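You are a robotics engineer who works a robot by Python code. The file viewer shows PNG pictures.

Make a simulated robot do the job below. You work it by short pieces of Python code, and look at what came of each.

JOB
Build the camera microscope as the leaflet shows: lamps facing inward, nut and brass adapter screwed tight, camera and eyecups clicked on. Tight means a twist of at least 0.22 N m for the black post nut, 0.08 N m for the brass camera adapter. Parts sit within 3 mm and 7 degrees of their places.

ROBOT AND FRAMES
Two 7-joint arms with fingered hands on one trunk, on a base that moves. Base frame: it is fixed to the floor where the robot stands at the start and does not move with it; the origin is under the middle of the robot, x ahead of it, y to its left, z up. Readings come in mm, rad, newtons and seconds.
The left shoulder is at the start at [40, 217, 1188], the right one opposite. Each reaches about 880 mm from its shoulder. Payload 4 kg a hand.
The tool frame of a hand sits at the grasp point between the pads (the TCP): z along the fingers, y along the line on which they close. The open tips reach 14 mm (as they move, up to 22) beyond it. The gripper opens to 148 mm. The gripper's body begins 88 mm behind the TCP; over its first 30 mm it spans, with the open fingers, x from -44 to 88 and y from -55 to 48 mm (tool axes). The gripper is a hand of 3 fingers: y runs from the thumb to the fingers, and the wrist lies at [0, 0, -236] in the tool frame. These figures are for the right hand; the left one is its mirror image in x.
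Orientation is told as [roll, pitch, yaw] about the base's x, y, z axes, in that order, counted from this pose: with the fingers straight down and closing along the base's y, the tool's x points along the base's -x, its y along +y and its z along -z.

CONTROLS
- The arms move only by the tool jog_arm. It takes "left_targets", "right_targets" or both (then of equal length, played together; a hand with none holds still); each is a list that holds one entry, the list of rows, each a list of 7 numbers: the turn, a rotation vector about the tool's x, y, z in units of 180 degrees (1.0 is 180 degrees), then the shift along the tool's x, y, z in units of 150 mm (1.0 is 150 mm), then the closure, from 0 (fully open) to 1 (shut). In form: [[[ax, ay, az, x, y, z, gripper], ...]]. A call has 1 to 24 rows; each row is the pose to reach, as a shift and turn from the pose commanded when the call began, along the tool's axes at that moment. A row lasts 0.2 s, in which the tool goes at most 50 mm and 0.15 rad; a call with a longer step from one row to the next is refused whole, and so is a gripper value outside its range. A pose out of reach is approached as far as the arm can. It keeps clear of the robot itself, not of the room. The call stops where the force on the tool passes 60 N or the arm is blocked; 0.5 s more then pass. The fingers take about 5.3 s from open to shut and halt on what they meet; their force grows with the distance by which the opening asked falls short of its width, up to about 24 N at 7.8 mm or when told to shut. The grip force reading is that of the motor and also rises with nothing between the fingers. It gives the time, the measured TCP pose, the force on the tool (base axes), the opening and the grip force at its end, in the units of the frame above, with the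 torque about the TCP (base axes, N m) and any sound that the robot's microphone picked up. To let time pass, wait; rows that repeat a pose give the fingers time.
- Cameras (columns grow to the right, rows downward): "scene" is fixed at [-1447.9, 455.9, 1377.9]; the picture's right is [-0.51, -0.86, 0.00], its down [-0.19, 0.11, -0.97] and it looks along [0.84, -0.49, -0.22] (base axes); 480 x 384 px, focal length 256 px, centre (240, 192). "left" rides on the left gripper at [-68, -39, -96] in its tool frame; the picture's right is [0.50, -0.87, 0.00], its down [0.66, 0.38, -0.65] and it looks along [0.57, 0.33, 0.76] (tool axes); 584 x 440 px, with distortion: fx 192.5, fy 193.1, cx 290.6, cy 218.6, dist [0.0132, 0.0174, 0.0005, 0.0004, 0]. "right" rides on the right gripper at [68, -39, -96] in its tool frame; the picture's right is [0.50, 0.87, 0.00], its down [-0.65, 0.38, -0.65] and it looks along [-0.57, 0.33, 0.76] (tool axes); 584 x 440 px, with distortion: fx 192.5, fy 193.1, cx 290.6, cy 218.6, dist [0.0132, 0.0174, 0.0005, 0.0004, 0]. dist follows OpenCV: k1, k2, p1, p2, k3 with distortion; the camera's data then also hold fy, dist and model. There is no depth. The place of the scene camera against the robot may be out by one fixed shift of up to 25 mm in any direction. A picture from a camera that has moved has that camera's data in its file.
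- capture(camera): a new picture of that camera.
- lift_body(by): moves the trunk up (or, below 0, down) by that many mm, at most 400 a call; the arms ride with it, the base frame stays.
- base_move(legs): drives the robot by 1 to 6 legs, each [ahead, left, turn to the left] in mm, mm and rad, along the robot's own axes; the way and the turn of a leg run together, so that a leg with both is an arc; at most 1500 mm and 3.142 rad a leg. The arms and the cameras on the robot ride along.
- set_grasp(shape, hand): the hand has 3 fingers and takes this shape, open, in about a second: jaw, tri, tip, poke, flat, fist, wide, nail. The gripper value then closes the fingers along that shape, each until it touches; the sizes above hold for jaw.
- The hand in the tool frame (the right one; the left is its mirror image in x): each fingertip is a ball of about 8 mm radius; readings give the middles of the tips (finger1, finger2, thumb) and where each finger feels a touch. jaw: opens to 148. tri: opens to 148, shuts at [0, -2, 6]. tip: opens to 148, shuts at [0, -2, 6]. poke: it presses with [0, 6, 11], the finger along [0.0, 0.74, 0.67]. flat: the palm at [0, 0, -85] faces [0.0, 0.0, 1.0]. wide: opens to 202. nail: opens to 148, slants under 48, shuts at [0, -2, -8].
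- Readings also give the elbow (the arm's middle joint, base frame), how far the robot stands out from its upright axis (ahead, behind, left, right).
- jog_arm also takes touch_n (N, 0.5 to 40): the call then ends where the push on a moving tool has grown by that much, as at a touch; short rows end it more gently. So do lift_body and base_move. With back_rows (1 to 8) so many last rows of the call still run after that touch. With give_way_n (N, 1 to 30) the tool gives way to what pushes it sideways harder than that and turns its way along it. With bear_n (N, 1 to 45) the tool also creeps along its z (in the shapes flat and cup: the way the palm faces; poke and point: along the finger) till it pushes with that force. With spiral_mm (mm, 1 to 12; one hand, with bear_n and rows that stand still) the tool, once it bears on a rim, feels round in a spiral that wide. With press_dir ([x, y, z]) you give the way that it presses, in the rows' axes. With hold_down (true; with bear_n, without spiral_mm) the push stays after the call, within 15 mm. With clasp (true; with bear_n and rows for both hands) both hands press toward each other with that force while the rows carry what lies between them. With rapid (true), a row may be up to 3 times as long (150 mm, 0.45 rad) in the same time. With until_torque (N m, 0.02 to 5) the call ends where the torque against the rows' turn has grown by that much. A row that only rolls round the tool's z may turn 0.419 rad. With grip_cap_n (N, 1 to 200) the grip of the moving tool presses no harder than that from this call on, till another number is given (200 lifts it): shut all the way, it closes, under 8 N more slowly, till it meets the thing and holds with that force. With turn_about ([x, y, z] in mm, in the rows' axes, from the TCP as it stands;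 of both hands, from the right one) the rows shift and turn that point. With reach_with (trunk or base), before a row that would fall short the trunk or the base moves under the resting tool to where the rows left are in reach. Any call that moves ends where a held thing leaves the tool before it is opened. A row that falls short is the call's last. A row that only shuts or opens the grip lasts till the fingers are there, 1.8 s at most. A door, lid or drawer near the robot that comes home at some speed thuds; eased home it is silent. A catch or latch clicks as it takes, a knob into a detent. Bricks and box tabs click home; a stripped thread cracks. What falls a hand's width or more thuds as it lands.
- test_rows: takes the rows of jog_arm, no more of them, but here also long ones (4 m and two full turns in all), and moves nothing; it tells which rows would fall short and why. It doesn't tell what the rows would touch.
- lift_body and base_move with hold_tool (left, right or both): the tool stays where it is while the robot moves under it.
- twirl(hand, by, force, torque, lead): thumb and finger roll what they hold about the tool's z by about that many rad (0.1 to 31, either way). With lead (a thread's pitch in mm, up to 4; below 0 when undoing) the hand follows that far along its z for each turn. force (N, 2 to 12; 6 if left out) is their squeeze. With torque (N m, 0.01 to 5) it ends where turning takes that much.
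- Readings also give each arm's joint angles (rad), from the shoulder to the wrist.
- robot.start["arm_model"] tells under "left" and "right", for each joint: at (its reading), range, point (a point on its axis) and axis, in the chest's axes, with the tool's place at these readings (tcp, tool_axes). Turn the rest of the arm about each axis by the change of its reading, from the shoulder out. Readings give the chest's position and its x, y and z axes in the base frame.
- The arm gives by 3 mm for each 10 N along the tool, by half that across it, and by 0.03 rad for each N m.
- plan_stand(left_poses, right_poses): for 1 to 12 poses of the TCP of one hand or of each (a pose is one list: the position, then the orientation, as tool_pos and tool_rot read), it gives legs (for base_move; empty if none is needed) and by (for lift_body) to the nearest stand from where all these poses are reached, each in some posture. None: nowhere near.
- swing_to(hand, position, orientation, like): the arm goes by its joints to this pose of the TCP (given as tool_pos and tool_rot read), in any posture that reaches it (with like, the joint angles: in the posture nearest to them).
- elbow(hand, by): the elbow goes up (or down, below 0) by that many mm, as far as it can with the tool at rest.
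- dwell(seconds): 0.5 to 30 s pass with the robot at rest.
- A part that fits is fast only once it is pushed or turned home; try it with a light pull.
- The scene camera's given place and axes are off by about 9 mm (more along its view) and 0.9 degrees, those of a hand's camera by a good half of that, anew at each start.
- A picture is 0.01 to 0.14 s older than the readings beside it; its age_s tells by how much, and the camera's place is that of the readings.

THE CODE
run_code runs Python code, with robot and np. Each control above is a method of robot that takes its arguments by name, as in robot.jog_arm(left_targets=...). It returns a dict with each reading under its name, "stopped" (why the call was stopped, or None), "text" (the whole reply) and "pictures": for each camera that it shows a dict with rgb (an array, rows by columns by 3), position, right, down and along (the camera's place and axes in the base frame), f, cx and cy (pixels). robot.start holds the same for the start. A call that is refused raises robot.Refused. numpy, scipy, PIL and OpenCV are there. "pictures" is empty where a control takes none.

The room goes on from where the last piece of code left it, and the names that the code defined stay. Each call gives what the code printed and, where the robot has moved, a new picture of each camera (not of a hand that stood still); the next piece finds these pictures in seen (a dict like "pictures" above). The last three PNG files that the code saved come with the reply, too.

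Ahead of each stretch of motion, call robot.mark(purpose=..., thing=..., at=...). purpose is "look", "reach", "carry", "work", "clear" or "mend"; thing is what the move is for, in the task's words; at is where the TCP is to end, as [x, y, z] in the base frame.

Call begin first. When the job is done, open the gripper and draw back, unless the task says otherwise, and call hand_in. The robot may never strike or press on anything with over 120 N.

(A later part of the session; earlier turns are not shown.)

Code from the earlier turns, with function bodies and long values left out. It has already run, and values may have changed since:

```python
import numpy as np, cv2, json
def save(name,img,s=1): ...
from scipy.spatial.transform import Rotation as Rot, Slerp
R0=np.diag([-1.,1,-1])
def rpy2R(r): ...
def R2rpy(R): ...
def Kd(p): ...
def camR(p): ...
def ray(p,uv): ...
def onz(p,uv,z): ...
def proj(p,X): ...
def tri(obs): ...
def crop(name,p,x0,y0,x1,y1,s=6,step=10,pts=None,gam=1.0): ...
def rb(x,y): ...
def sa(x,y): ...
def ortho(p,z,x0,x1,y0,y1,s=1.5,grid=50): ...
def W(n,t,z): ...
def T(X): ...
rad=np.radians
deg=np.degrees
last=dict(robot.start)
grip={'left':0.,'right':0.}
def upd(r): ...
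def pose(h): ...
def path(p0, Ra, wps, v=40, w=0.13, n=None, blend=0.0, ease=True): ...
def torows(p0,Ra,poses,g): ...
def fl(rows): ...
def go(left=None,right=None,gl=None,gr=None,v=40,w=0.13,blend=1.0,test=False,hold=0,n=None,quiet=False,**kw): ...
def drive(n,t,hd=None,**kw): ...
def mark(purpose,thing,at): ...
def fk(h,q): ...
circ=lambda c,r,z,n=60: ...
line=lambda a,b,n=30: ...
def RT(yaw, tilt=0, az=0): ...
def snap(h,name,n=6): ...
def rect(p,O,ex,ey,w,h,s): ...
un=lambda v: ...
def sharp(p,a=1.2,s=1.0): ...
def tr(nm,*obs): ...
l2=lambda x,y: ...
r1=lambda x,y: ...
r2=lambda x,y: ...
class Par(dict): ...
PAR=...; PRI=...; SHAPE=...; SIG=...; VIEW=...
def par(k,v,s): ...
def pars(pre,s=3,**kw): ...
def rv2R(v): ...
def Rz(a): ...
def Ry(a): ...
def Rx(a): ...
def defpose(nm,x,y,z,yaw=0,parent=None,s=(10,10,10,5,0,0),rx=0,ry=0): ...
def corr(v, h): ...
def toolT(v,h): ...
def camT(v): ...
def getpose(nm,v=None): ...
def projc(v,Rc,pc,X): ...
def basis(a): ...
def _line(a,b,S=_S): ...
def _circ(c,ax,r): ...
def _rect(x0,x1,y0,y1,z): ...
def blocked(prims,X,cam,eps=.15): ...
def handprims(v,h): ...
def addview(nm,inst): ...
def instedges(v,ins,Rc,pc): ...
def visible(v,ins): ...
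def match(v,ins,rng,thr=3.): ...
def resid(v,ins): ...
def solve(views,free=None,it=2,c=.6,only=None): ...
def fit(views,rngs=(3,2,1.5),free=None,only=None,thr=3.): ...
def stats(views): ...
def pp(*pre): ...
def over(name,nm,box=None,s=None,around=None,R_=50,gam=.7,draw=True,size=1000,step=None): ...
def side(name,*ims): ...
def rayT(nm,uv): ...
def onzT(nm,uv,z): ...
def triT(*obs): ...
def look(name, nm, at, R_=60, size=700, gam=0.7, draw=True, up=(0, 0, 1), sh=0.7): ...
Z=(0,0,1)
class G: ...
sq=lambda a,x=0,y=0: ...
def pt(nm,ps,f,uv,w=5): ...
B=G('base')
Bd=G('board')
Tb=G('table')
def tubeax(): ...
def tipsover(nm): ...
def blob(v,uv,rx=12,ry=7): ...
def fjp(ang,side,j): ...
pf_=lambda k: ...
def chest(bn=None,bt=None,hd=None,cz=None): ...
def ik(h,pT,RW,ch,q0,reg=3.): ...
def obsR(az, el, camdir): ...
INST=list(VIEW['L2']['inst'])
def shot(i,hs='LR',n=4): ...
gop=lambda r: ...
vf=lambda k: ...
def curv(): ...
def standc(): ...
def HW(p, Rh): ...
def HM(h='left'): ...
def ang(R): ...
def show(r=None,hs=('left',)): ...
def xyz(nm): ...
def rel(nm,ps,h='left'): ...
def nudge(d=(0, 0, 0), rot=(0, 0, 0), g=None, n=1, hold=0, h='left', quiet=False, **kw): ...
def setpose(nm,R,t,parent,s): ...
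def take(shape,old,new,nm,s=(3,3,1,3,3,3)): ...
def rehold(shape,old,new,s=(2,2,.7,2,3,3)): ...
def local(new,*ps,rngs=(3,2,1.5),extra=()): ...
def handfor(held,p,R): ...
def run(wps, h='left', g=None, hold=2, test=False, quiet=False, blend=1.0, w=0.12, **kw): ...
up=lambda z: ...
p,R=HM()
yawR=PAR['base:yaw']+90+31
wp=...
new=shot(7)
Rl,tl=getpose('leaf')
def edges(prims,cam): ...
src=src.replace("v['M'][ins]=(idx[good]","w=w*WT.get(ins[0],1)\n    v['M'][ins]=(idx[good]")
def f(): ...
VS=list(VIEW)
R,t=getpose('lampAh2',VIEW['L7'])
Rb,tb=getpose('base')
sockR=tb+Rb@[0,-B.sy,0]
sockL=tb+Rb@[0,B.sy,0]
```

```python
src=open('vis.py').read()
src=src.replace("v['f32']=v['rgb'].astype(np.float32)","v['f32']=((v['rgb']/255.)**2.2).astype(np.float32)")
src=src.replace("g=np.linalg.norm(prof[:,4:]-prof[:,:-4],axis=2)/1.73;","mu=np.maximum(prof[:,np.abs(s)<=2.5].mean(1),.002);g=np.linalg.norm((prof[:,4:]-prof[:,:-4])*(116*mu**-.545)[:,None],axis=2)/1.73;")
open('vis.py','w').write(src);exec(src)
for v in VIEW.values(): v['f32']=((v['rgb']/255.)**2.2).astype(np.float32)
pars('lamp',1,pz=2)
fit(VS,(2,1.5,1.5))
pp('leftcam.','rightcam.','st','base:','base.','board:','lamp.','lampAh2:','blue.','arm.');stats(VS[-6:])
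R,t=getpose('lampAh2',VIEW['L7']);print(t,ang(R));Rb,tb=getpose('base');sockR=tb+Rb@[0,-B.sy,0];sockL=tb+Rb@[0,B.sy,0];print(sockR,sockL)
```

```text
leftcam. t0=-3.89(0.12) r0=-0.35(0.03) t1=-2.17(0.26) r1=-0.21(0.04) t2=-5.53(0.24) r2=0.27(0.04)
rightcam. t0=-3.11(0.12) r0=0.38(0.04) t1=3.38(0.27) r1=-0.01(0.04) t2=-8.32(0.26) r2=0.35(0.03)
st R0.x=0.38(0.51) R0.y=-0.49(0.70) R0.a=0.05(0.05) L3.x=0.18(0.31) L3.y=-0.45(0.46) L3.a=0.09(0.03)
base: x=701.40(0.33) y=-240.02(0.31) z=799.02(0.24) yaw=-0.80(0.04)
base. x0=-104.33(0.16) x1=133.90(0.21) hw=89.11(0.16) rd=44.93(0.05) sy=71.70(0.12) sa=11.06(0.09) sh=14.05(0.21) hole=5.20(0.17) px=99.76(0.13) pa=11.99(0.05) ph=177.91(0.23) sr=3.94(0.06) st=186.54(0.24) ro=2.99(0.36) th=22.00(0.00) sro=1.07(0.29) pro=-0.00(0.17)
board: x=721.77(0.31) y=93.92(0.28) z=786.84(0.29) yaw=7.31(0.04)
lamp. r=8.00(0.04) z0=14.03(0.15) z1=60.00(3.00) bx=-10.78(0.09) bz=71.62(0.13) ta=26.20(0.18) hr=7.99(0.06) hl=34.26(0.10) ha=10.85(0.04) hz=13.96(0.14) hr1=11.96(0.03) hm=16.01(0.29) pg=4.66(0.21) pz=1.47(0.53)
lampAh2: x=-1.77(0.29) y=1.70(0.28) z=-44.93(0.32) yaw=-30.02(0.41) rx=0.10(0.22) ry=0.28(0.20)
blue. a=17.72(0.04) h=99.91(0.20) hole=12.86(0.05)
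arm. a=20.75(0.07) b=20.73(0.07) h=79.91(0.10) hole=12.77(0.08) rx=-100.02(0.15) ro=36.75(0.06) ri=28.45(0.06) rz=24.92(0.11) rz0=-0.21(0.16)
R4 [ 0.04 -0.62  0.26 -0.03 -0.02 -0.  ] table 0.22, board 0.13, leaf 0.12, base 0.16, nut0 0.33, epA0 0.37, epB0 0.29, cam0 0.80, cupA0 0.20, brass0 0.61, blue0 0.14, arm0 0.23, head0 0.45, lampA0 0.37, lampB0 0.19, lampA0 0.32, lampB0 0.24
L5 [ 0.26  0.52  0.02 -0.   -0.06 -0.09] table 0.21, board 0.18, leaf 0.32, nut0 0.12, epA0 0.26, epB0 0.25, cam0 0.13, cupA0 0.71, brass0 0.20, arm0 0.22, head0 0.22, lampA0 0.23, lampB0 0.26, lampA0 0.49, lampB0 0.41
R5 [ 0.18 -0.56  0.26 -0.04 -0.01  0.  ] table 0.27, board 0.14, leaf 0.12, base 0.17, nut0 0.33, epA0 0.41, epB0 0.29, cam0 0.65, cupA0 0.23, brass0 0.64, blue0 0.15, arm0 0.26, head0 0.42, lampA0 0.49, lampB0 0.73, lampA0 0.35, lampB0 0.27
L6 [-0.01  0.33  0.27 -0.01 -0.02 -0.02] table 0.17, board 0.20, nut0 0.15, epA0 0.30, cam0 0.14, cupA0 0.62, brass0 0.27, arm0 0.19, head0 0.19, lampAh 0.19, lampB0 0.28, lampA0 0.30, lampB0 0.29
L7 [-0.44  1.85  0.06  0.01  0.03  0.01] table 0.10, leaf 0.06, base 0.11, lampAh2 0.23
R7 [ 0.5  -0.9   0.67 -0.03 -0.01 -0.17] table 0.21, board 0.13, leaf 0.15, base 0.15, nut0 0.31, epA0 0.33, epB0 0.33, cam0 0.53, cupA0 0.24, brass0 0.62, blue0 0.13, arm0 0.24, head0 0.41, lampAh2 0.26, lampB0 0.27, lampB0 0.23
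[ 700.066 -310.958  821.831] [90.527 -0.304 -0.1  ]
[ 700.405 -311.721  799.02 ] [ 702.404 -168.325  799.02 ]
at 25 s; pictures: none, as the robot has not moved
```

```python
def steps(lst,h='left',g=None,hold=0,quiet=False,**kw):
    # lst: (shift mm, turn deg, rows), cumulative from the commanded pose, bench axes
    p,R=pose(h);d0=np.zeros(3);r0=np.zeros(3);ps=[]
    if g is not None: grip[h]=g
    for d,ro,n in lst:
        d=np.array(d,float);ro=np.array(ro,float)
        for k in range(1,n+1): ps.append((p+W(*(d0+(d-d0)*k/n)),rv2R(W(*rad(r0+(ro-r0)*k/n)))@R))
        d0,r0=d,ro
    ps+=[ps[-1]]*hold
    r=upd(robot.jog_arm(**{h+'_targets':fl(torows(p,R,ps,grip[h]))},**kw))
    if not quiet: show(r,(h,))
    return r
mark('carry','lamp',pose('left')[0]-up(23))
r=steps([((.3,-.6,-4),(0,0,-1.3),2),((.3,-.6,-12),(0,0,-1.3),5),((.3,-.6,-24.5),(0,0,-1.3),6)],touch_n=4)
```

```text
t 27.1 stopped: stopped in row 9 (left hand): the force on the tool changed by as much as was asked; the commanded pose now lies on the row's line, as far along as the tool got
  left [ 699.5 -312.7  856.1] yaw,rx,ry [119.04   0.06  -0.1 ] F [0.4 0.2 1.8] Tq [ 0.02 -0.07 -0.02] w 11.2 gf 17.9 
    q [1.299, 0.101, -1.44, 1.365, -2.506, 1.969, 1.623] tips [[-9.8, 6.0, 6.1], [11.9, 5.8, 4.3], [0.1, -13.0, 6.1]]
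   left_touch : [[-5.8, 3.0, 5.9], [8.0, 3.0, 5.5], [0.4, -7.4, 5.4]]
   left joints allow a turn about the tool's z of : [4.887, -1.571]
   stopped in row 9 (left hand) : the force on the tool changed by as much as was asked; the commanded pose now lies on the row's line, as far along as the tool got
at 27 s; pictures: scene, left
```

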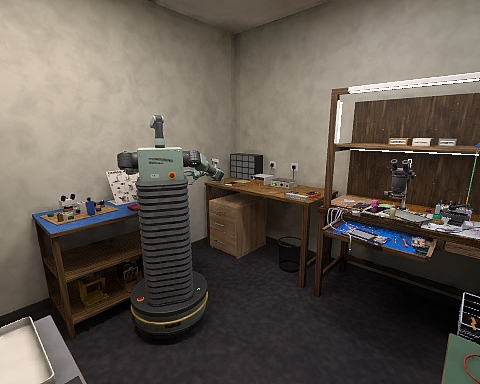

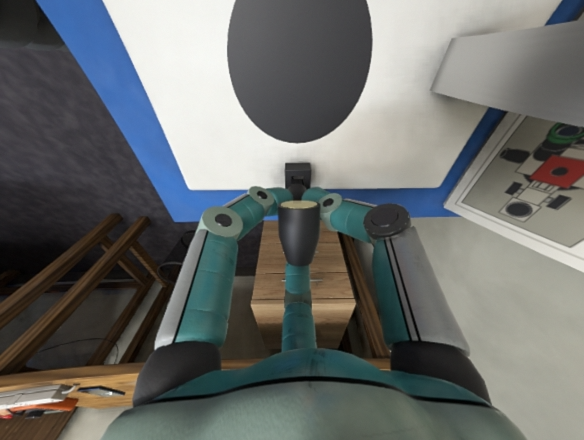

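```python
for k in SIG:
    if k[1]=='[': SIG[k]=.6 if k[-2]=='t' else .1
src=open('vis.py').read().replace("par(k+'t%d'%i,0,.45);par(k+'r%d'%i,0,.08)","par(k+'t%d'%i,0,.6);par(k+'r%d'%i,0,.1)");open('vis.py','w').write(src);exec(src)
rehold('lamp','lampAh2','lampAh3',s=(.7,.7,.5,1,1,1))
new=shot(8);local(new,'lampAh3');print(sockR)
side('a.png',over(None,'L8',(275,155,320,205),16,gam=.45),over(None,'L8',(275,155,320,205),16,gam=.45,draw=False))
```

```text
L8 [-1.04  1.35 -0.11 -0.06  0.01 -0.13] table 0.12, leaf 0.09, base 0.11, lampAh3 0.22
R8 [ 0.45 -1.    0.73 -0.04  0.01 -0.17] table 0.18, board 0.14, leaf 0.15, base 0.12, nut0 0.31, epA0 0.40, epB0 0.28, cam0 0.49, cupA0 0.22, brass0 0.61, blue0 0.13, arm0 0.25, head0 0.41, lampAh3 0.54, lampB0 0.29, lampB0 0.35
hand [ 698.43 -311.39  855.99] [118.91  -0.    -0.09]
lampAh3 world [ 698.75 -313.59  811.93] [89.59 -0.03  0.46]
lampAh3: x=-2.05(0.26) y=0.84(0.27) z=-44.06(0.20) yaw=-29.32(0.38) rx=0.50(0.23) ry=-0.24(0.20)
[ 700.405 -311.721  799.02 ]
at 27 s; pictures: a.png
```

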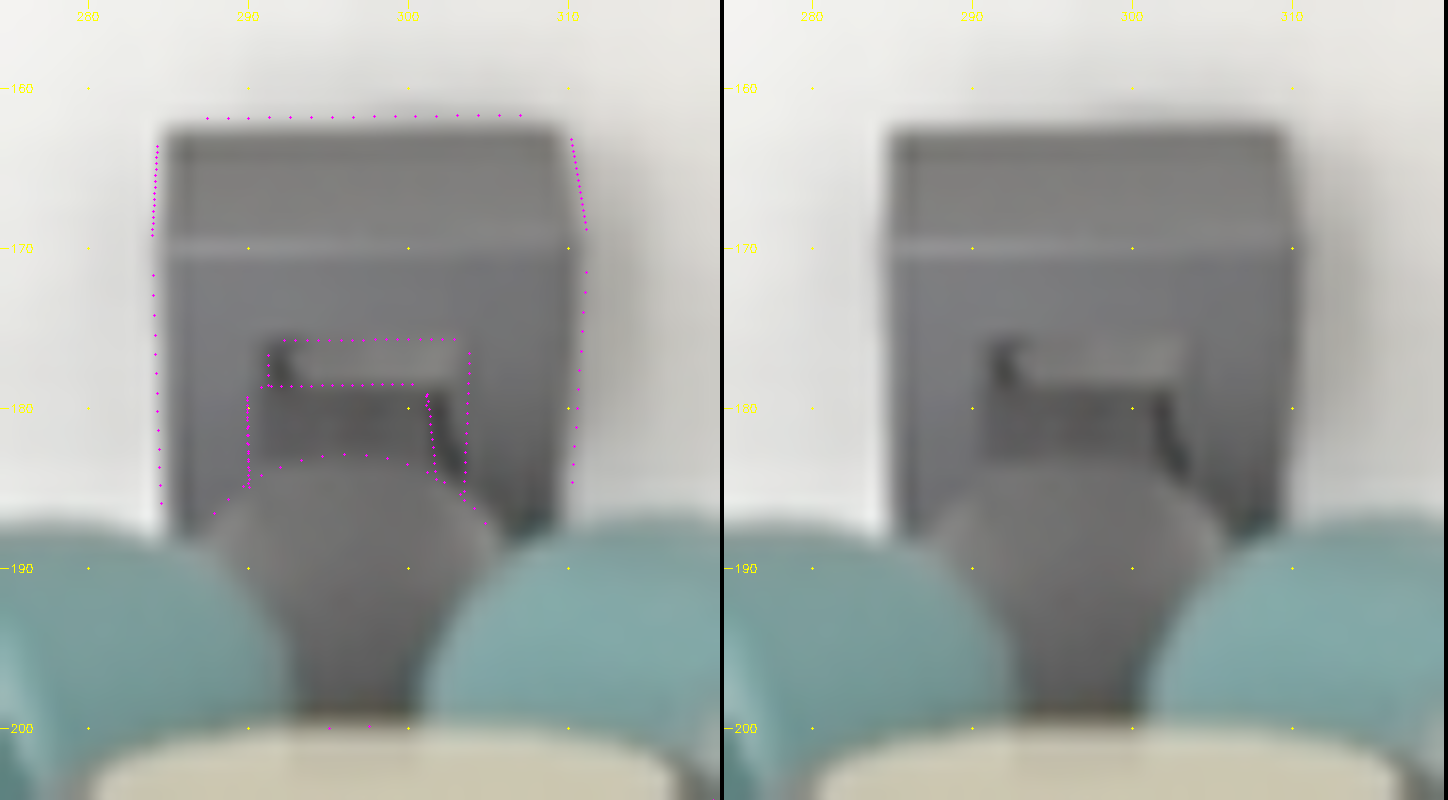

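```python
mark('work','lamp',pose('left')[0]-up(13))
r=steps([((1.4,1.9,0),(0,0,-.2),3)],hold=9,bear_n=4)
```

```text
t 29.7 stopped: None
  left [ 700.5 -310.1  841.8] yaw,rx,ry [119.04   0.06  -0.1 ] F [0.7 0.1 2.2] Tq [ 0.04 -0.02  0.02] w 11.3 gf 13.7 
    q [1.276, 0.106, -1.445, 1.356, -2.515, 1.944, 1.625] tips [[-9.8, 6.0, 6.1], [12.1, 7.4, 3.9], [0.1, -13.0, 6.1]]
   left_mean force : [0.24, -0.36, 0.19]
   left_touch : [[-5.6, 4.1, 5.6], [7.9, 4.3, 4.5], [-0.1, -7.7, 6.1]]
   right_mean force : [0.03, -0.08, 0.12]
   left joints allow a turn about the tool's z of : [4.887, -1.571]
at 30 s; pictures: scene, left
```

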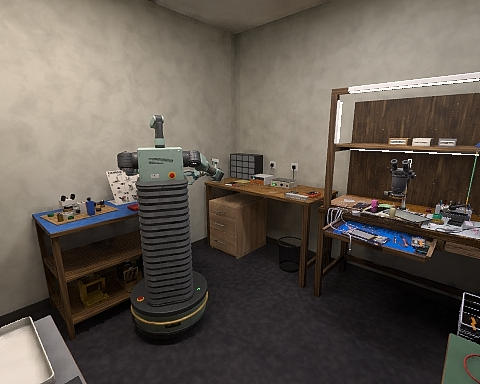

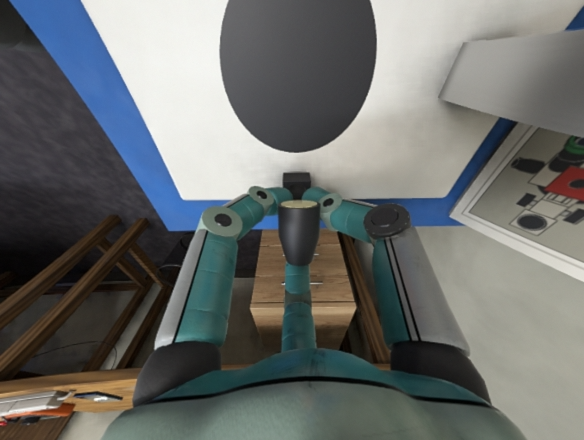

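```python
rehold('lamp','lampAh3','lampAh4',s=(.7,.7,1,1,1,1))
new=shot(9);local(new,'lampAh4');print(sockR)
side('a.png',over(None,'L9',(270,160,325,215),12,gam=.45),look(None,'R9',sockR+up(45),55,gam=.5))
# clearance of the fingertips for lamp B
Rl,tl=getpose('lampB0');Rc_,tc=getpose('cam0');g=G('lamp');ax=np.array([np.cos(rad(g.ta)),0,-np.sin(rad(g.ta))])
def dl(X):
    x=Rl.T@(X-tl);q=x-[g.bx,0,g.bz];l=q@ax;rr=np.linalg.norm(q-l*ax);ll=np.linspace(0,g.hl,30);R_=np.interp(ll,[0,g.hm],[g.hr,g.hr1])
    return np.hypot(l-ll,np.maximum(rr-R_,0)).min()
def ds(X): x=Rl.T@(X-tl);return np.hypot(x[0],x[1])-8
def dc(X):
    x=np.abs(Rc_.T@(X-tc)-[0,0,28.5])-[20.5,20.5,15];return np.linalg.norm(np.maximum(x,0))-2.5
for yaw in(37.3,30):
  for z in(85,75,70,65,60,55,50,45,41):
    best=max(((min(min(dl(X),dc(X),ds(X)) for X in[tl+[dx+r*np.cos(rad(yaw+a)),dy+r*np.sin(rad(yaw+a)),z] for a in(30,150,-90)])-8-.05*np.hypot(dx,dy)),r,dx,dy) for r in(26,) for dx in range(-8,3) for dy in range(-8,1))
    print(yaw,z,np.round(best,1))
```

```text
L9 [-0.78 -0.2   1.58 -0.02 -0.04 -0.07] table 0.10, leaf 0.07, base 0.12, lampAh4 0.23
R9 [ 0.52 -0.93  0.9  -0.05  0.01 -0.17] table 0.21, board 0.13, leaf 0.14, base 0.15, nut0 0.29, epA0 0.43, epB0 0.29, cam0 0.44, cupA0 0.22, brass0 0.62, blue0 0.12, arm0 0.27, head0 0.41, lampAh4 0.48, lampB0 0.32, lampB0 0.31
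hand [ 699.73 -310.34  843.38] [118.97   0.03  -0.14]
lampAh4 world [ 700.1  -311.9   798.35] [89.37 -0.48  0.35]
lampAh4: x=-1.52(0.46) y=0.54(0.55) z=-45.03(0.20) yaw=-29.61(0.45) rx=0.68(0.46) ry=0.21(0.36)
[ 700.405 -311.721  799.02 ]
37.3 85 [10. 26.  0.  0.]
37.3 75 [ 6.3 26.   0.   0. ]
37.3 70 [ 4.3 26.   0.   0. ]
37.3 65 [ 3. 26.  0.  0.]
37.3 60 [ 2.5 26.   0.   0. ]
37.3 55 [ 3.2 26.  -8.  -1. ]
37.3 50 [ 2.1 26.  -8.  -5. ]
37.3 45 [ 2. 26. -6. -6.]
37.3 41 [ 2.4 26.  -2.  -7. ]
30 85 [10. 26.  0.  0.]
30 75 [ 5.6 26.   1.   0. ]
30 70 [ 3.2 26.   1.   0. ]
30 65 [ 1.6 26.   0.   0. ]
30 60 [ 1.5 26.  -8.   0. ]
30 55 [ 2.4 26.  -8.   0. ]
30 50 [ 1.6 26.  -8.  -3. ]
30 45 [ 2.1 26.  -7.  -5. ]
30 41 [ 2.7 26.  -3.  -6. ]
at 30 s; pictures: a.png
```

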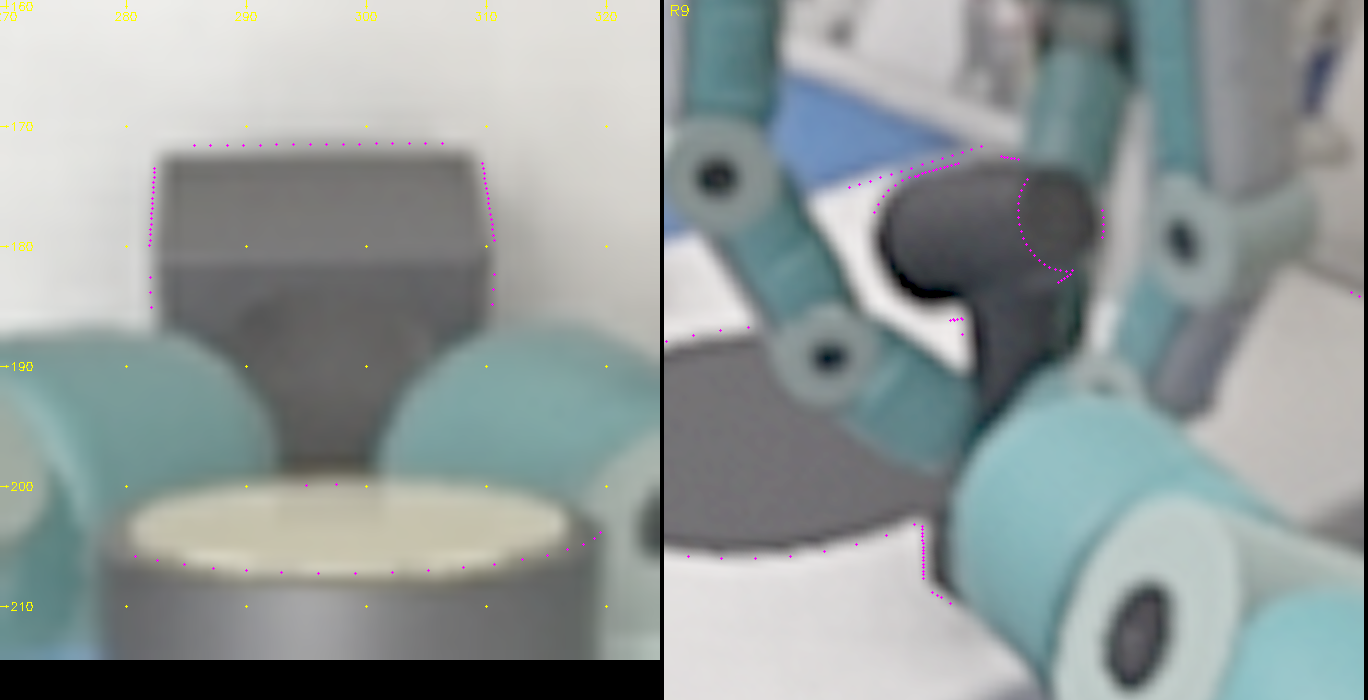

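```python
def put(shape,old,new,x,y,z,yaw,parent='base',s=(1,1,1,3,2,2),**k):
    defpose(new,x,y,z,yaw,parent,s,**k);INST[INST.index((shape,old))]=(shape,new)
p,R=HM()
mark('clear','lamp',pose('left')[0]+up(55))
r=nudge(g=gop(30),quiet=True);print(last['left_grip_width'])
put('lamp','lampAh4','lampA',0,-72,0,90)
b=xyz('lampB0')
wp=[(p+[0,-1,55],R,20),((695,-210,945),100,45,gop(41)),((780,70,960),45,45),((935,205,930),5,45),(b+up(108),0,30)]
if last['left_grip_width']>39 and run(wp,test=True):
    mark('reach','lamp',HW(*wp[-1][:2])[0]);r=run(wp)
    new=shot(10);local(new,'lampA');print(b)
```

```text
43.2
24 rows: every row is in reach
t 36.9 stopped: None
  left [963.6 220.3 891.6] yaw,rx,ry [-0.42 -0.4   0.06] F [-0.2  0.3  0.3] Tq [-0.02  0.03  0.03] w 65.0 gf 0.0 
    q [1.557, 1.203, -1.742, 1.255, -2.012, 1.658, -1.506] tips [[-34.8, 19.6, 6.7], [34.6, 19.8, 6.7], [0.3, -40.2, 5.8]]
   left_mean force : [0.12, -0.15, -0.04]
   right_mean force : [-0.03, 0.03, 0.05]
   left joints allow a turn about the tool's z of : [1.396, -4.538]
L10 [-0.39  0.09 -0.07 -0.05 -0.04 -0.1 ] table 0.78, board 0.46, leaf 0.19, nut0 0.35, epB0 0.38, cam0 0.16, cupA0 0.28, brass0 0.15, blue0 0.18, arm0 0.13, head0 0.35, lampB0 0.23, lampA0 0.38, lampB0 0.30
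R10 [ 0.41 -0.05  0.57  0.03  0.09 -0.08] table 0.25, board 0.14, leaf 0.12, base 0.19, nut0 0.28, epA0 0.38, epB0 0.29, cam0 0.83, cupA0 0.20, brass0 0.62, blue0 0.14, arm0 0.37, head0 0.52, lampA 0.19, lampB0 0.16, lampA0 0.32, lampB0 0.25
hand [963.21 220.41 891.53] [-0.52 -0.45  0.02]
lampA world [ 700.37 -311.75  799.04] [88.05  0.51 -0.38]
lampA: x=-0.04(0.81) y=-71.74(0.80) z=0.02(0.55) yaw=88.85(1.16) rx=0.52(0.78) ry=-0.38(0.95)
[961.917 220.143 786.844]
at 37 s; pictures: scene, left
```

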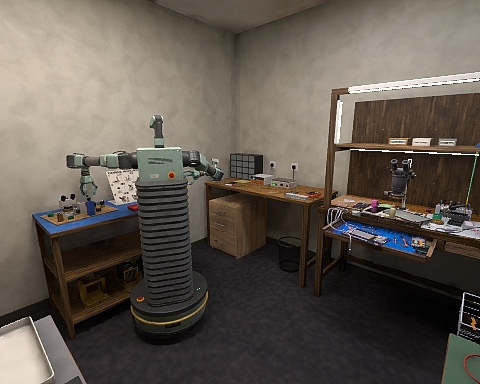

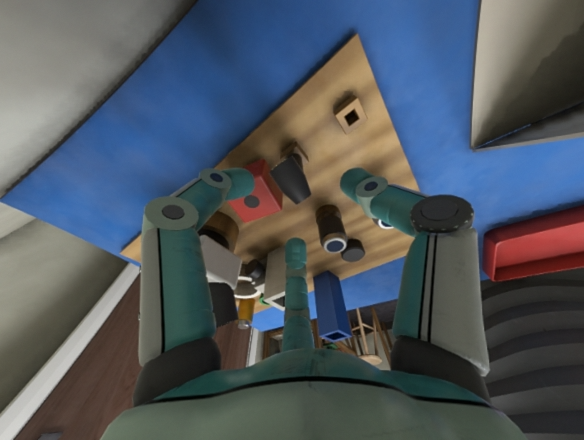

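```python
mark('reach','lamp',HW(b+up(38),0)[0])
r=run([(b+[1.5,-.5,60],0,6),(b+[.3,-.3,38],0,5)],touch_n=4)
new=shot(11,'L');local(new);print(b,rel(new[0],'lampB0')[1])
over('a.png',new[0],(140,110,420,310),4)
```

```text
t 40.3 stopped: None
  left [961.9 219.4 824.5] yaw,rx,ry [0.1  0.23 0.23] F [-0.7  0.2 -0.3] Tq [-0.03 -0.   -0.03] w 65.0 gf 0.0 
    q [1.391, 1.159, -1.721, 1.197, -1.957, 1.485, -1.438] tips [[-34.8, 19.6, 6.7], [34.6, 19.8, 6.7], [0.3, -40.2, 5.8]]
   left_mean force : [0.39, 0.14, 0.12]
   right_mean force : [-0.45, 0.24, 0.05]
   left joints allow a turn about the tool's z of : [1.571, -4.538]
L11 [ 0.43  0.23  1.7   0.1  -0.05 -0.1 ] table 0.39, board 0.39, leaf 0.08, nut0 0.33, epA0 0.14, epB0 0.26, cam0 0.15, blue0 0.35, arm0 0.51, head0 0.16, lampB0 0.24, lampA0 0.52, lampB0 0.30
hand [962.37 219.62 826.2 ] [-0.    0.33  0.18]
[961.917 220.143 786.844] [ -0.33    0.302 -39.359]
at 40 s; pictures: scene, left, a.png
```

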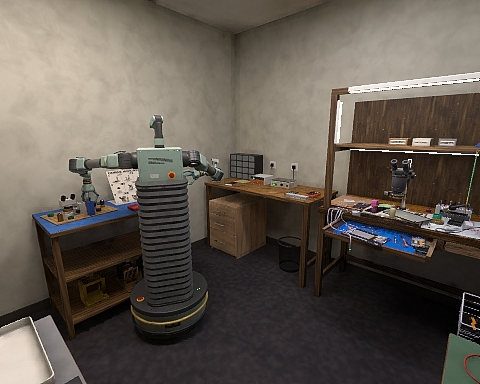

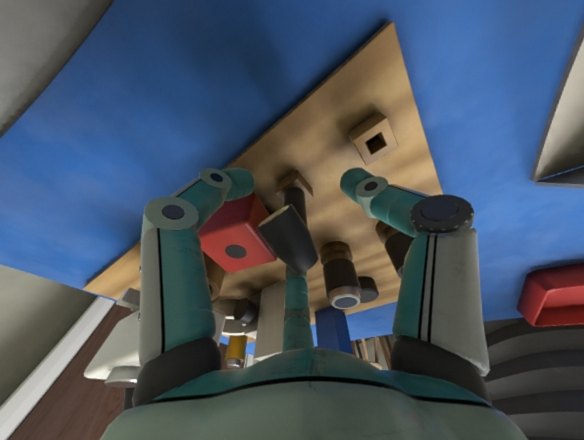

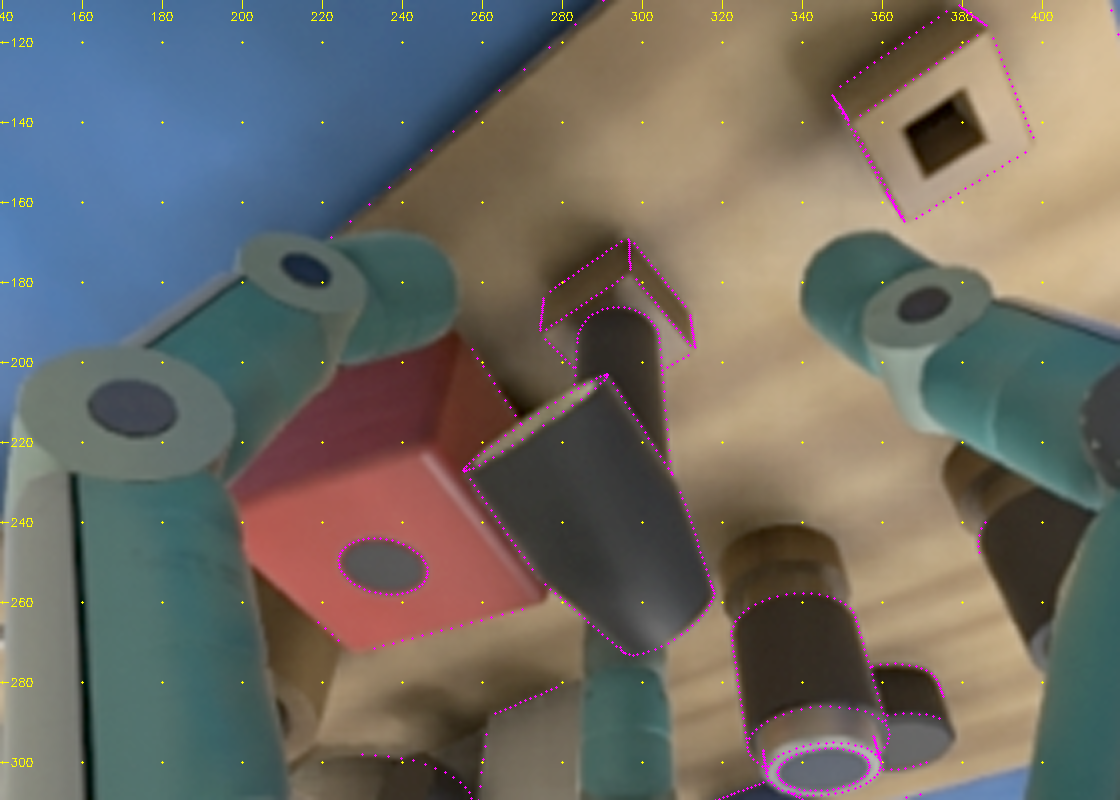

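```python
r=nudge(g=1,hold=3,grip_cap_n=20)
p,R=HM();yawL=PAR['base:yaw']-90-7.4
wp=[(p+up(25),R,10),(p+[-15,-5,90],R,35),((830,135,930),-25,45),((715,-80,910),-80,45),(sockL+up(78),yawL,40),(sockL+up(58),yawL,12)]
if 9<last['left_grip_width']<17 and run(wp,test=True):
    mark('carry','lamp',HW(*wp[-1][:2])[0]);r=run(wp)
    take('lamp','lampB0','lampBh','L11',s=(2,2,1,2,2,2))
    new=shot(12);local(new,'lampBh');print(sockL)
    side('a.png',over(None,'L12',(250,150,330,280),7,gam=.45),look(None,'R12',sockL+up(45),55,gam=.5,size=900))
```

```text
t 43.3 stopped: None
  left [962.2 219.5 824.2] yaw,rx,ry [0.1  0.23 0.23] F [ 0.8  0.5 -0.4] Tq [-0.   -0.01 -0.03] w 11.4 gf 13.9 
    q [1.389, 1.159, -1.721, 1.197, -1.958, 1.484, -1.438] tips [[-9.4, 6.6, 5.8], [12.8, 8.2, 4.6], [-0.5, -12.1, 4.8]]
   left_mean force : [0.33, 0.06, -0.02]
   left_touch : [[-5.1, 4.0, 6.0], [8.9, 5.1, 4.9], [1.1, -7.0, 4.9]]
   right_mean force : [0.07, 0.0, 0.15]
   left joints allow a turn about the tool's z of : [1.571, -4.538]
24 rows: every row is in reach
t 48.7 stopped: None
  left [ 703.1 -169.8  857. ] yaw,rx,ry [-98.22  -0.03  -0.23] F [-0.1  0.   0.2] Tq [ 0.03 -0.02  0.02] w 11.2 gf 14.1 
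    q [1.538, 0.476, -1.824, 1.895, -2.162, 1.581, -1.789] tips [[-9.4, 6.6, 5.8], [12.8, 8.2, 4.6], [-0.5, -12.1, 4.8]]
   left_mean force : [-0.17, 0.08, -0.42]
   left_touch : [[-4.9, 4.0, 5.6], [8.9, 4.6, 4.6], [1.2, -6.5, 5.5]]
   right_mean force : [-0.27, 0.04, 0.0]
   left joints allow a turn about the tool's z of : [1.396, -5.236]
L12 [-1.92  1.22  0.75  0.05 -0.05  0.1 ] table 0.28, board 0.08, base 0.14, lampA 1.32, lampBh 0.39
R12 [-0.65  0.04  1.07  0.03  0.1   0.04] table 0.26, board 0.11, leaf 0.18, base 0.19, nut0 0.30, epA0 0.49, epB0 0.31, cam0 0.20, cupA0 0.23, brass0 0.63, blue0 0.14, arm0 0.32, head0 0.48, lampA 0.23, lampBh 0.48, lampB0 0.11
hand [ 701.14 -168.62  857.75] [-98.13   0.01  -0.27]
lampBh world [ 703.26 -170.02  820.16] [-89.21  -0.19  -0.71]
lampBh: x=1.12(0.26) y=2.12(0.33) z=-37.60(0.27) yaw=8.92(0.47) rx=0.46(0.30) ry=-0.14(0.19)
[ 702.404 -168.325  799.02 ]
at 49 s; pictures: scene, left, a.png
```

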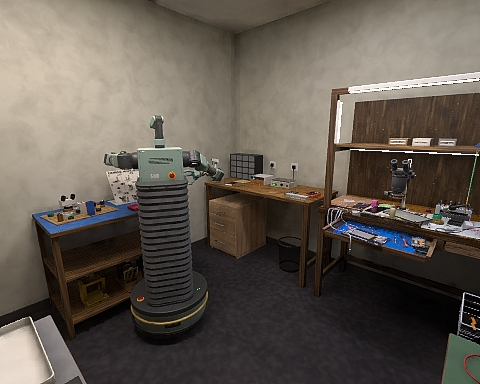

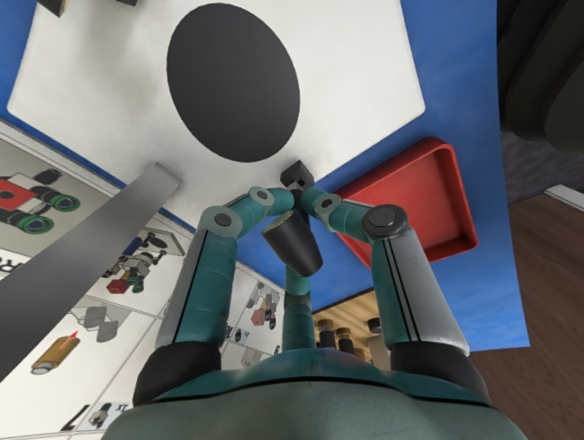

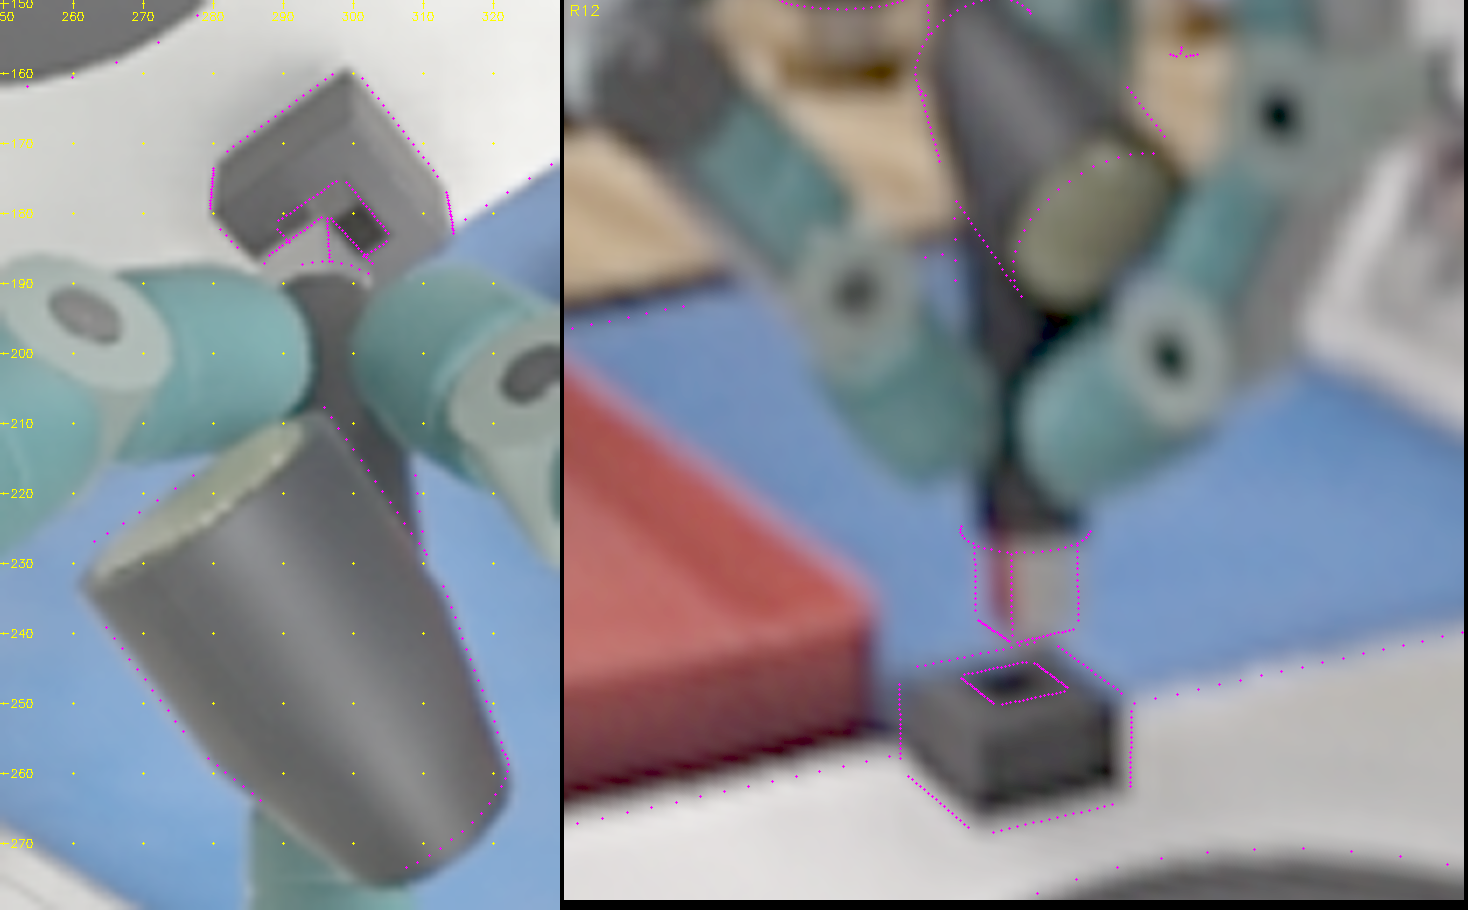

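```python
def tipc():
    t=np.array(last['left_fingertips'])@R0;A=2*(t[1:,:2]-t[0,:2]);b_=(t[1:,:2]**2).sum(1)-(t[0,:2]**2).sum();c=np.linalg.solve(A,b_);return c,np.linalg.norm(t[0,:2]-c)
print(tipc())
defpose('lampBh',-1.5,2,-38.5,7.4,'left',(2,2,1.5,2,2,2))
VIEW['L12']['skip']=['lampA'];VIEW['L12']['M']={}
local(new,'lampBh')
VS=list(VIEW);fit(VS,(1.5,1.5));pp('leftcam.','rightcam.','base:','base.','lampBh:','lamp.');local(new,'lampBh',rngs=(1.5,))
Rb,tb=getpose('base');sockL=tb+Rb@[0,B.sy,0];print(sockL)
side('a.png',over(None,'L12',(250,150,330,280),7,gam=.8),look(None,'R12',sockL+up(45),55,gam=.8,size=900))
```

```text
(array([-2.187,  0.647]), np.float64(13.02670237398205))
L12 [-1.96  1.24  0.71  0.06 -0.07  0.1 ] table 0.31, board 0.12, base 0.12, lampBh 0.19
R12 [-0.66  0.04  1.1   0.02  0.1   0.04] table 0.27, board 0.11, leaf 0.18, base 0.19, nut0 0.31, epA0 0.49, epB0 0.31, cam0 0.20, cupA0 0.23, brass0 0.63, blue0 0.14, arm0 0.32, head0 0.48, lampA 0.23, lampBh 0.39, lampB0 0.16
hand [ 701.11 -168.6   857.71] [-98.13   0.03  -0.3 ]
lampBh world [ 704.42 -169.79  819.75] [-91.27  -2.46  -0.84]
lampBh: x=0.76(0.22) y=3.26(0.17) z=-37.97(0.19) yaw=6.86(0.34) rx=0.89(0.16) ry=-2.39(0.16)
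leftcam. t0=-3.84(0.12) r0=-0.37(0.03) t1=-2.24(0.22) r1=-0.23(0.04) t2=-5.39(0.22) r2=0.26(0.03)
rightcam. t0=-3.07(0.12) r0=0.36(0.04) t1=3.38(0.24) r1=-0.03(0.03) t2=-8.23(0.25) r2=0.36(0.03)
base: x=701.36(0.36) y=-239.88(0.35) z=798.53(0.21) yaw=-0.81(0.03)
base. x0=-104.43(0.11) x1=133.88(0.17) hw=89.25(0.12) rd=44.92(0.04) sy=71.71(0.09) sa=11.04(0.06) sh=14.15(0.15) hole=5.42(0.12) px=99.78(0.11) pa=11.98(0.02) ph=177.99(0.20) sr=3.92(0.06) st=186.63(0.21) ro=3.18(0.25) th=22.00(0.00) sro=1.09(0.23) pro=-0.01(0.10)
lampBh: x=0.57(0.34) y=3.37(0.24) z=-38.21(0.30) yaw=6.78(0.35) rx=0.94(0.20) ry=-2.46(0.25)
lamp. r=7.98(0.04) z0=13.98(0.33) z1=60.00(3.00) bx=-10.76(0.08) bz=71.66(0.11) ta=26.14(0.15) hr=7.96(0.05) hl=34.28(0.07) ha=10.80(0.03) hz=14.30(0.12) hr1=11.95(0.03) hm=16.13(0.21) pg=4.66(0.16) pz=1.17(0.45)
L12 [-1.72  1.22  0.41  0.05  0.    0.11] table 0.19, board 0.08, base 0.10, lampBh 0.16
R12 [-0.49 -0.03  0.74  0.02  0.09  0.08] table 0.35, board 0.11, leaf 0.18, base 0.19, nut0 0.30, epA0 0.49, epB0 0.31, cam0 0.20, cupA0 0.24, brass0 0.62, blue0 0.14, arm0 0.32, head0 0.47, lampA 0.21, lampBh 0.40, lampB0 0.15
hand [ 701.07 -168.52  857.41] [-98.14   0.02  -0.23]
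lampBh world [ 704.49 -169.53  819.17] [-91.36  -2.6   -0.79]
lampBh: x=0.55(0.21) y=3.38(0.16) z=-38.26(0.19) yaw=6.79(0.34) rx=0.93(0.15) ry=-2.51(0.15)
[ 702.373 -168.177  798.53 ]
at 49 s; pictures: a.png
```

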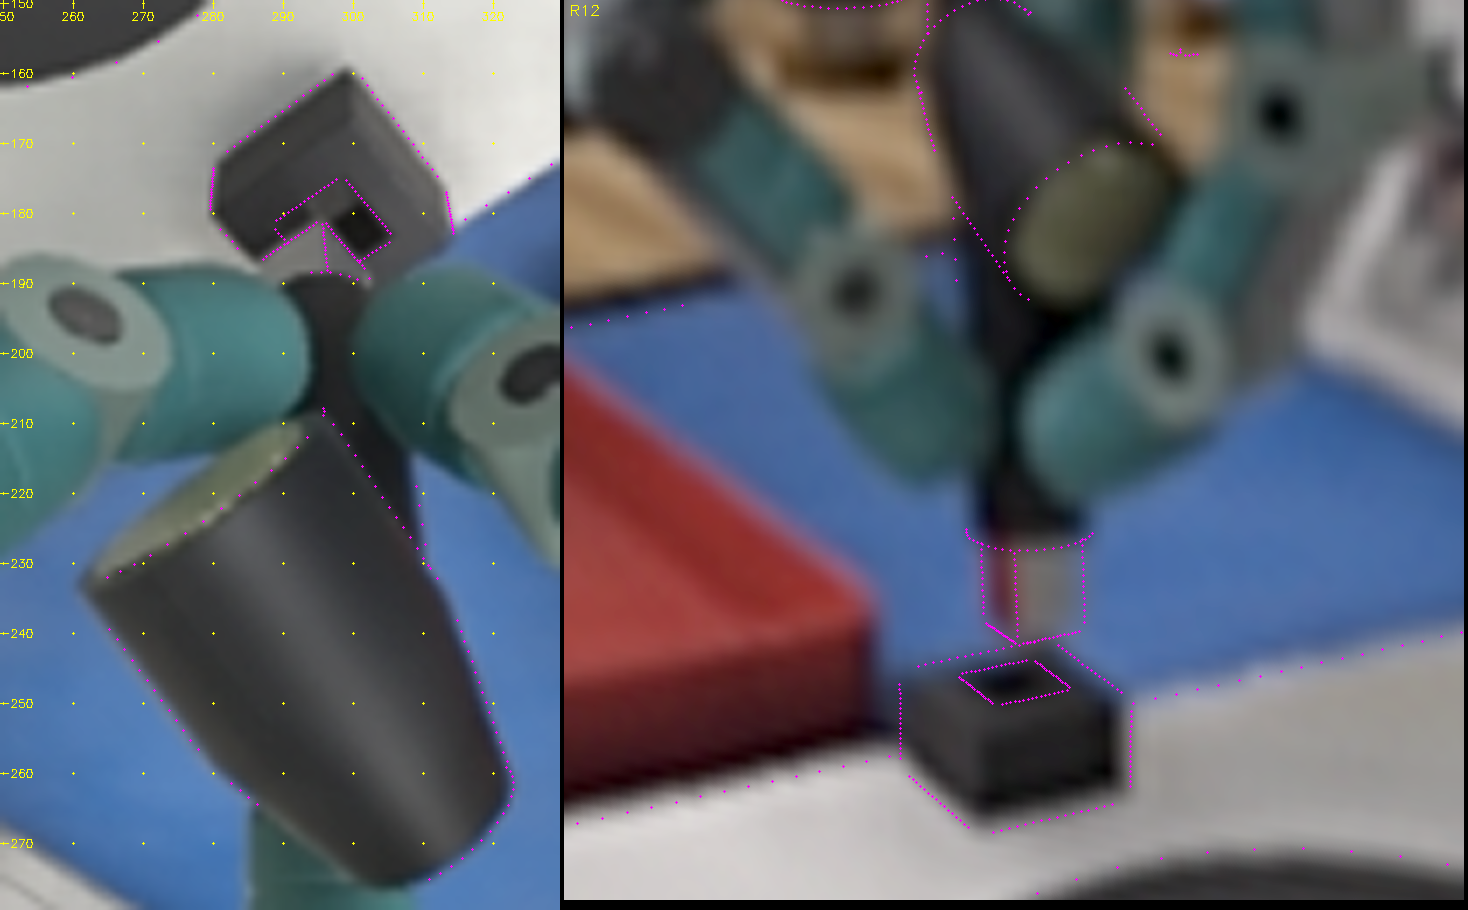

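```python
def delta(nm,held,p,R):
    Rh,th=getpose('left',VIEW[nm]);p2,R2_=handfor(held,p,R);return p2-th,deg(cv2.Rodrigues(R2_@Rh.T)[0].ravel())
d,ro=delta('L12','lampBh',sockL+up(15),PAR['base:yaw']-90);print(d,ro)
mark('carry','lamp',pose('left')[0]+W(*d)-up(15))
r=steps([(d,ro,3)],hold=1)
new=shot(13);local(new,'lampBh');print(sockL)
```

```text
[-1.582 -0.412 -5.591] [2.596 0.801 0.554]
t 49.8 stopped: None
  left [ 701.9 -169.   850.7] yaw,rx,ry [-97.6    2.34   0.61] F [-0.7  0.1  0.4] Tq [-0.03 -0.01 -0.02] w 11.2 gf 14.1 
    q [1.534, 0.449, -1.838, 1.855, -2.14, 1.604, -1.806] tips [[-9.4, 6.6, 5.8], [12.8, 8.2, 4.6], [-0.5, -12.1, 4.8]]
   left_touch : [[-5.3, 3.8, 6.3], [8.9, 5.2, 5.2], [1.3, -7.4, 5.9]]
   left joints allow a turn about the tool's z of : [1.222, -5.236]
L13 [-0.64  0.4   0.02  0.   -0.02 -0.02] table 0.17, board 0.09, base 0.11, lampBh 0.17
R13 [-0.46 -0.03  0.76  0.01  0.09  0.08] table 0.27, board 0.12, leaf 0.18, base 0.19, nut0 0.30, epA0 0.47, epB0 0.29, cam0 0.08, cupA0 0.24, brass0 0.62, blue0 0.14, arm0 0.35, head0 0.62, lampA 0.21, lampBh 0.34
hand [ 701.22 -168.63  850.72] [-97.62   2.34   0.59]
lampBh world [ 702.87 -167.2   813.15] [-90.52   0.04  -0.07]
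lampBh: x=-0.16(0.37) y=2.03(0.18) z=-37.58(0.20) yaw=7.10(0.33) rx=0.96(0.16) ry=-2.19(0.24)
[ 702.373 -168.177  798.53 ]
at 50 s; pictures: scene, left
```

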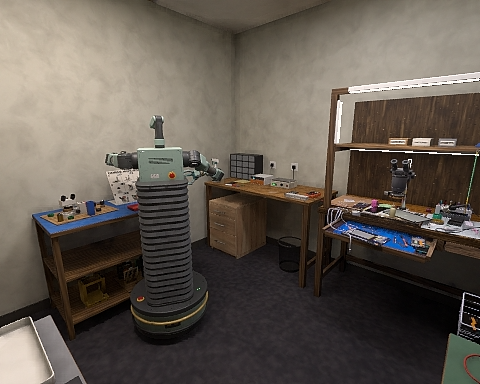

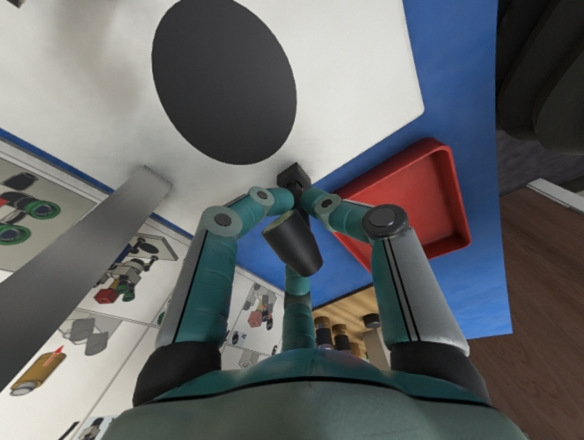

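```python
mark('work','lamp',pose('left')[0]-up(15))
r=steps([((-.5,-1,0),(0,0,-.2),1)],hold=12,bear_n=4)
rehold('lamp','lampBh','lampBh2',s=(1,1,1,1,1,1))
new=shot(14);local(new,'lampBh2');print(sockL)
look('a.png','R14',sockL+up(45),55,gam=.6)
```

```text
t 52.6 stopped: None
  left [ 701.1 -169.8  836.4] yaw,rx,ry [-97.61   2.26   0.51] F [-1.1 -0.4  4. ] Tq [0.03 0.   0.  ] w 11.2 gf 20.1 
    q [1.506, 0.443, -1.85, 1.838, -2.161, 1.58, -1.798] tips [[-10.4, 5.1, 5.2], [13.6, 7.4, 4.9], [-0.7, -10.8, 4.9]]
   left_mean force : [0.26, 0.12, 0.76]
   left_touch : [[-4.4, 3.9, 5.6], [8.7, 4.6, 4.6], [1.1, -6.1, 4.8]]
   right_mean force : [-0.25, 0.08, 0.02]
   left joints allow a turn about the tool's z of : [1.222, -5.236]
L14 [-1.56  0.46 -0.71 -0.05 -0.03  0.05] table 0.19, board 0.13, base 0.11, lampBh2 0.15
R14 [-0.4  -0.02  0.66  0.03  0.09  0.09] table 0.31, board 0.11, leaf 0.18, base 0.19, nut0 0.24, epA0 0.28, epB0 0.13, cupA0 0.25, brass0 0.68, blue0 0.14, arm0 0.30, lampA 0.20, lampBh2 0.37
hand [ 699.52 -169.37  835.69] [-97.56   2.21   0.47]
lampBh2 world [ 702.06 -168.03  798.35] [-90.67  -0.07   0.09]
lampBh2: x=-0.27(0.61) y=2.84(0.42) z=-37.34(0.20) yaw=6.89(0.32) rx=0.68(0.36) ry=-2.21(0.40)
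[ 702.373 -168.177  798.53 ]
at 53 s; pictures: scene, left, a.png
```

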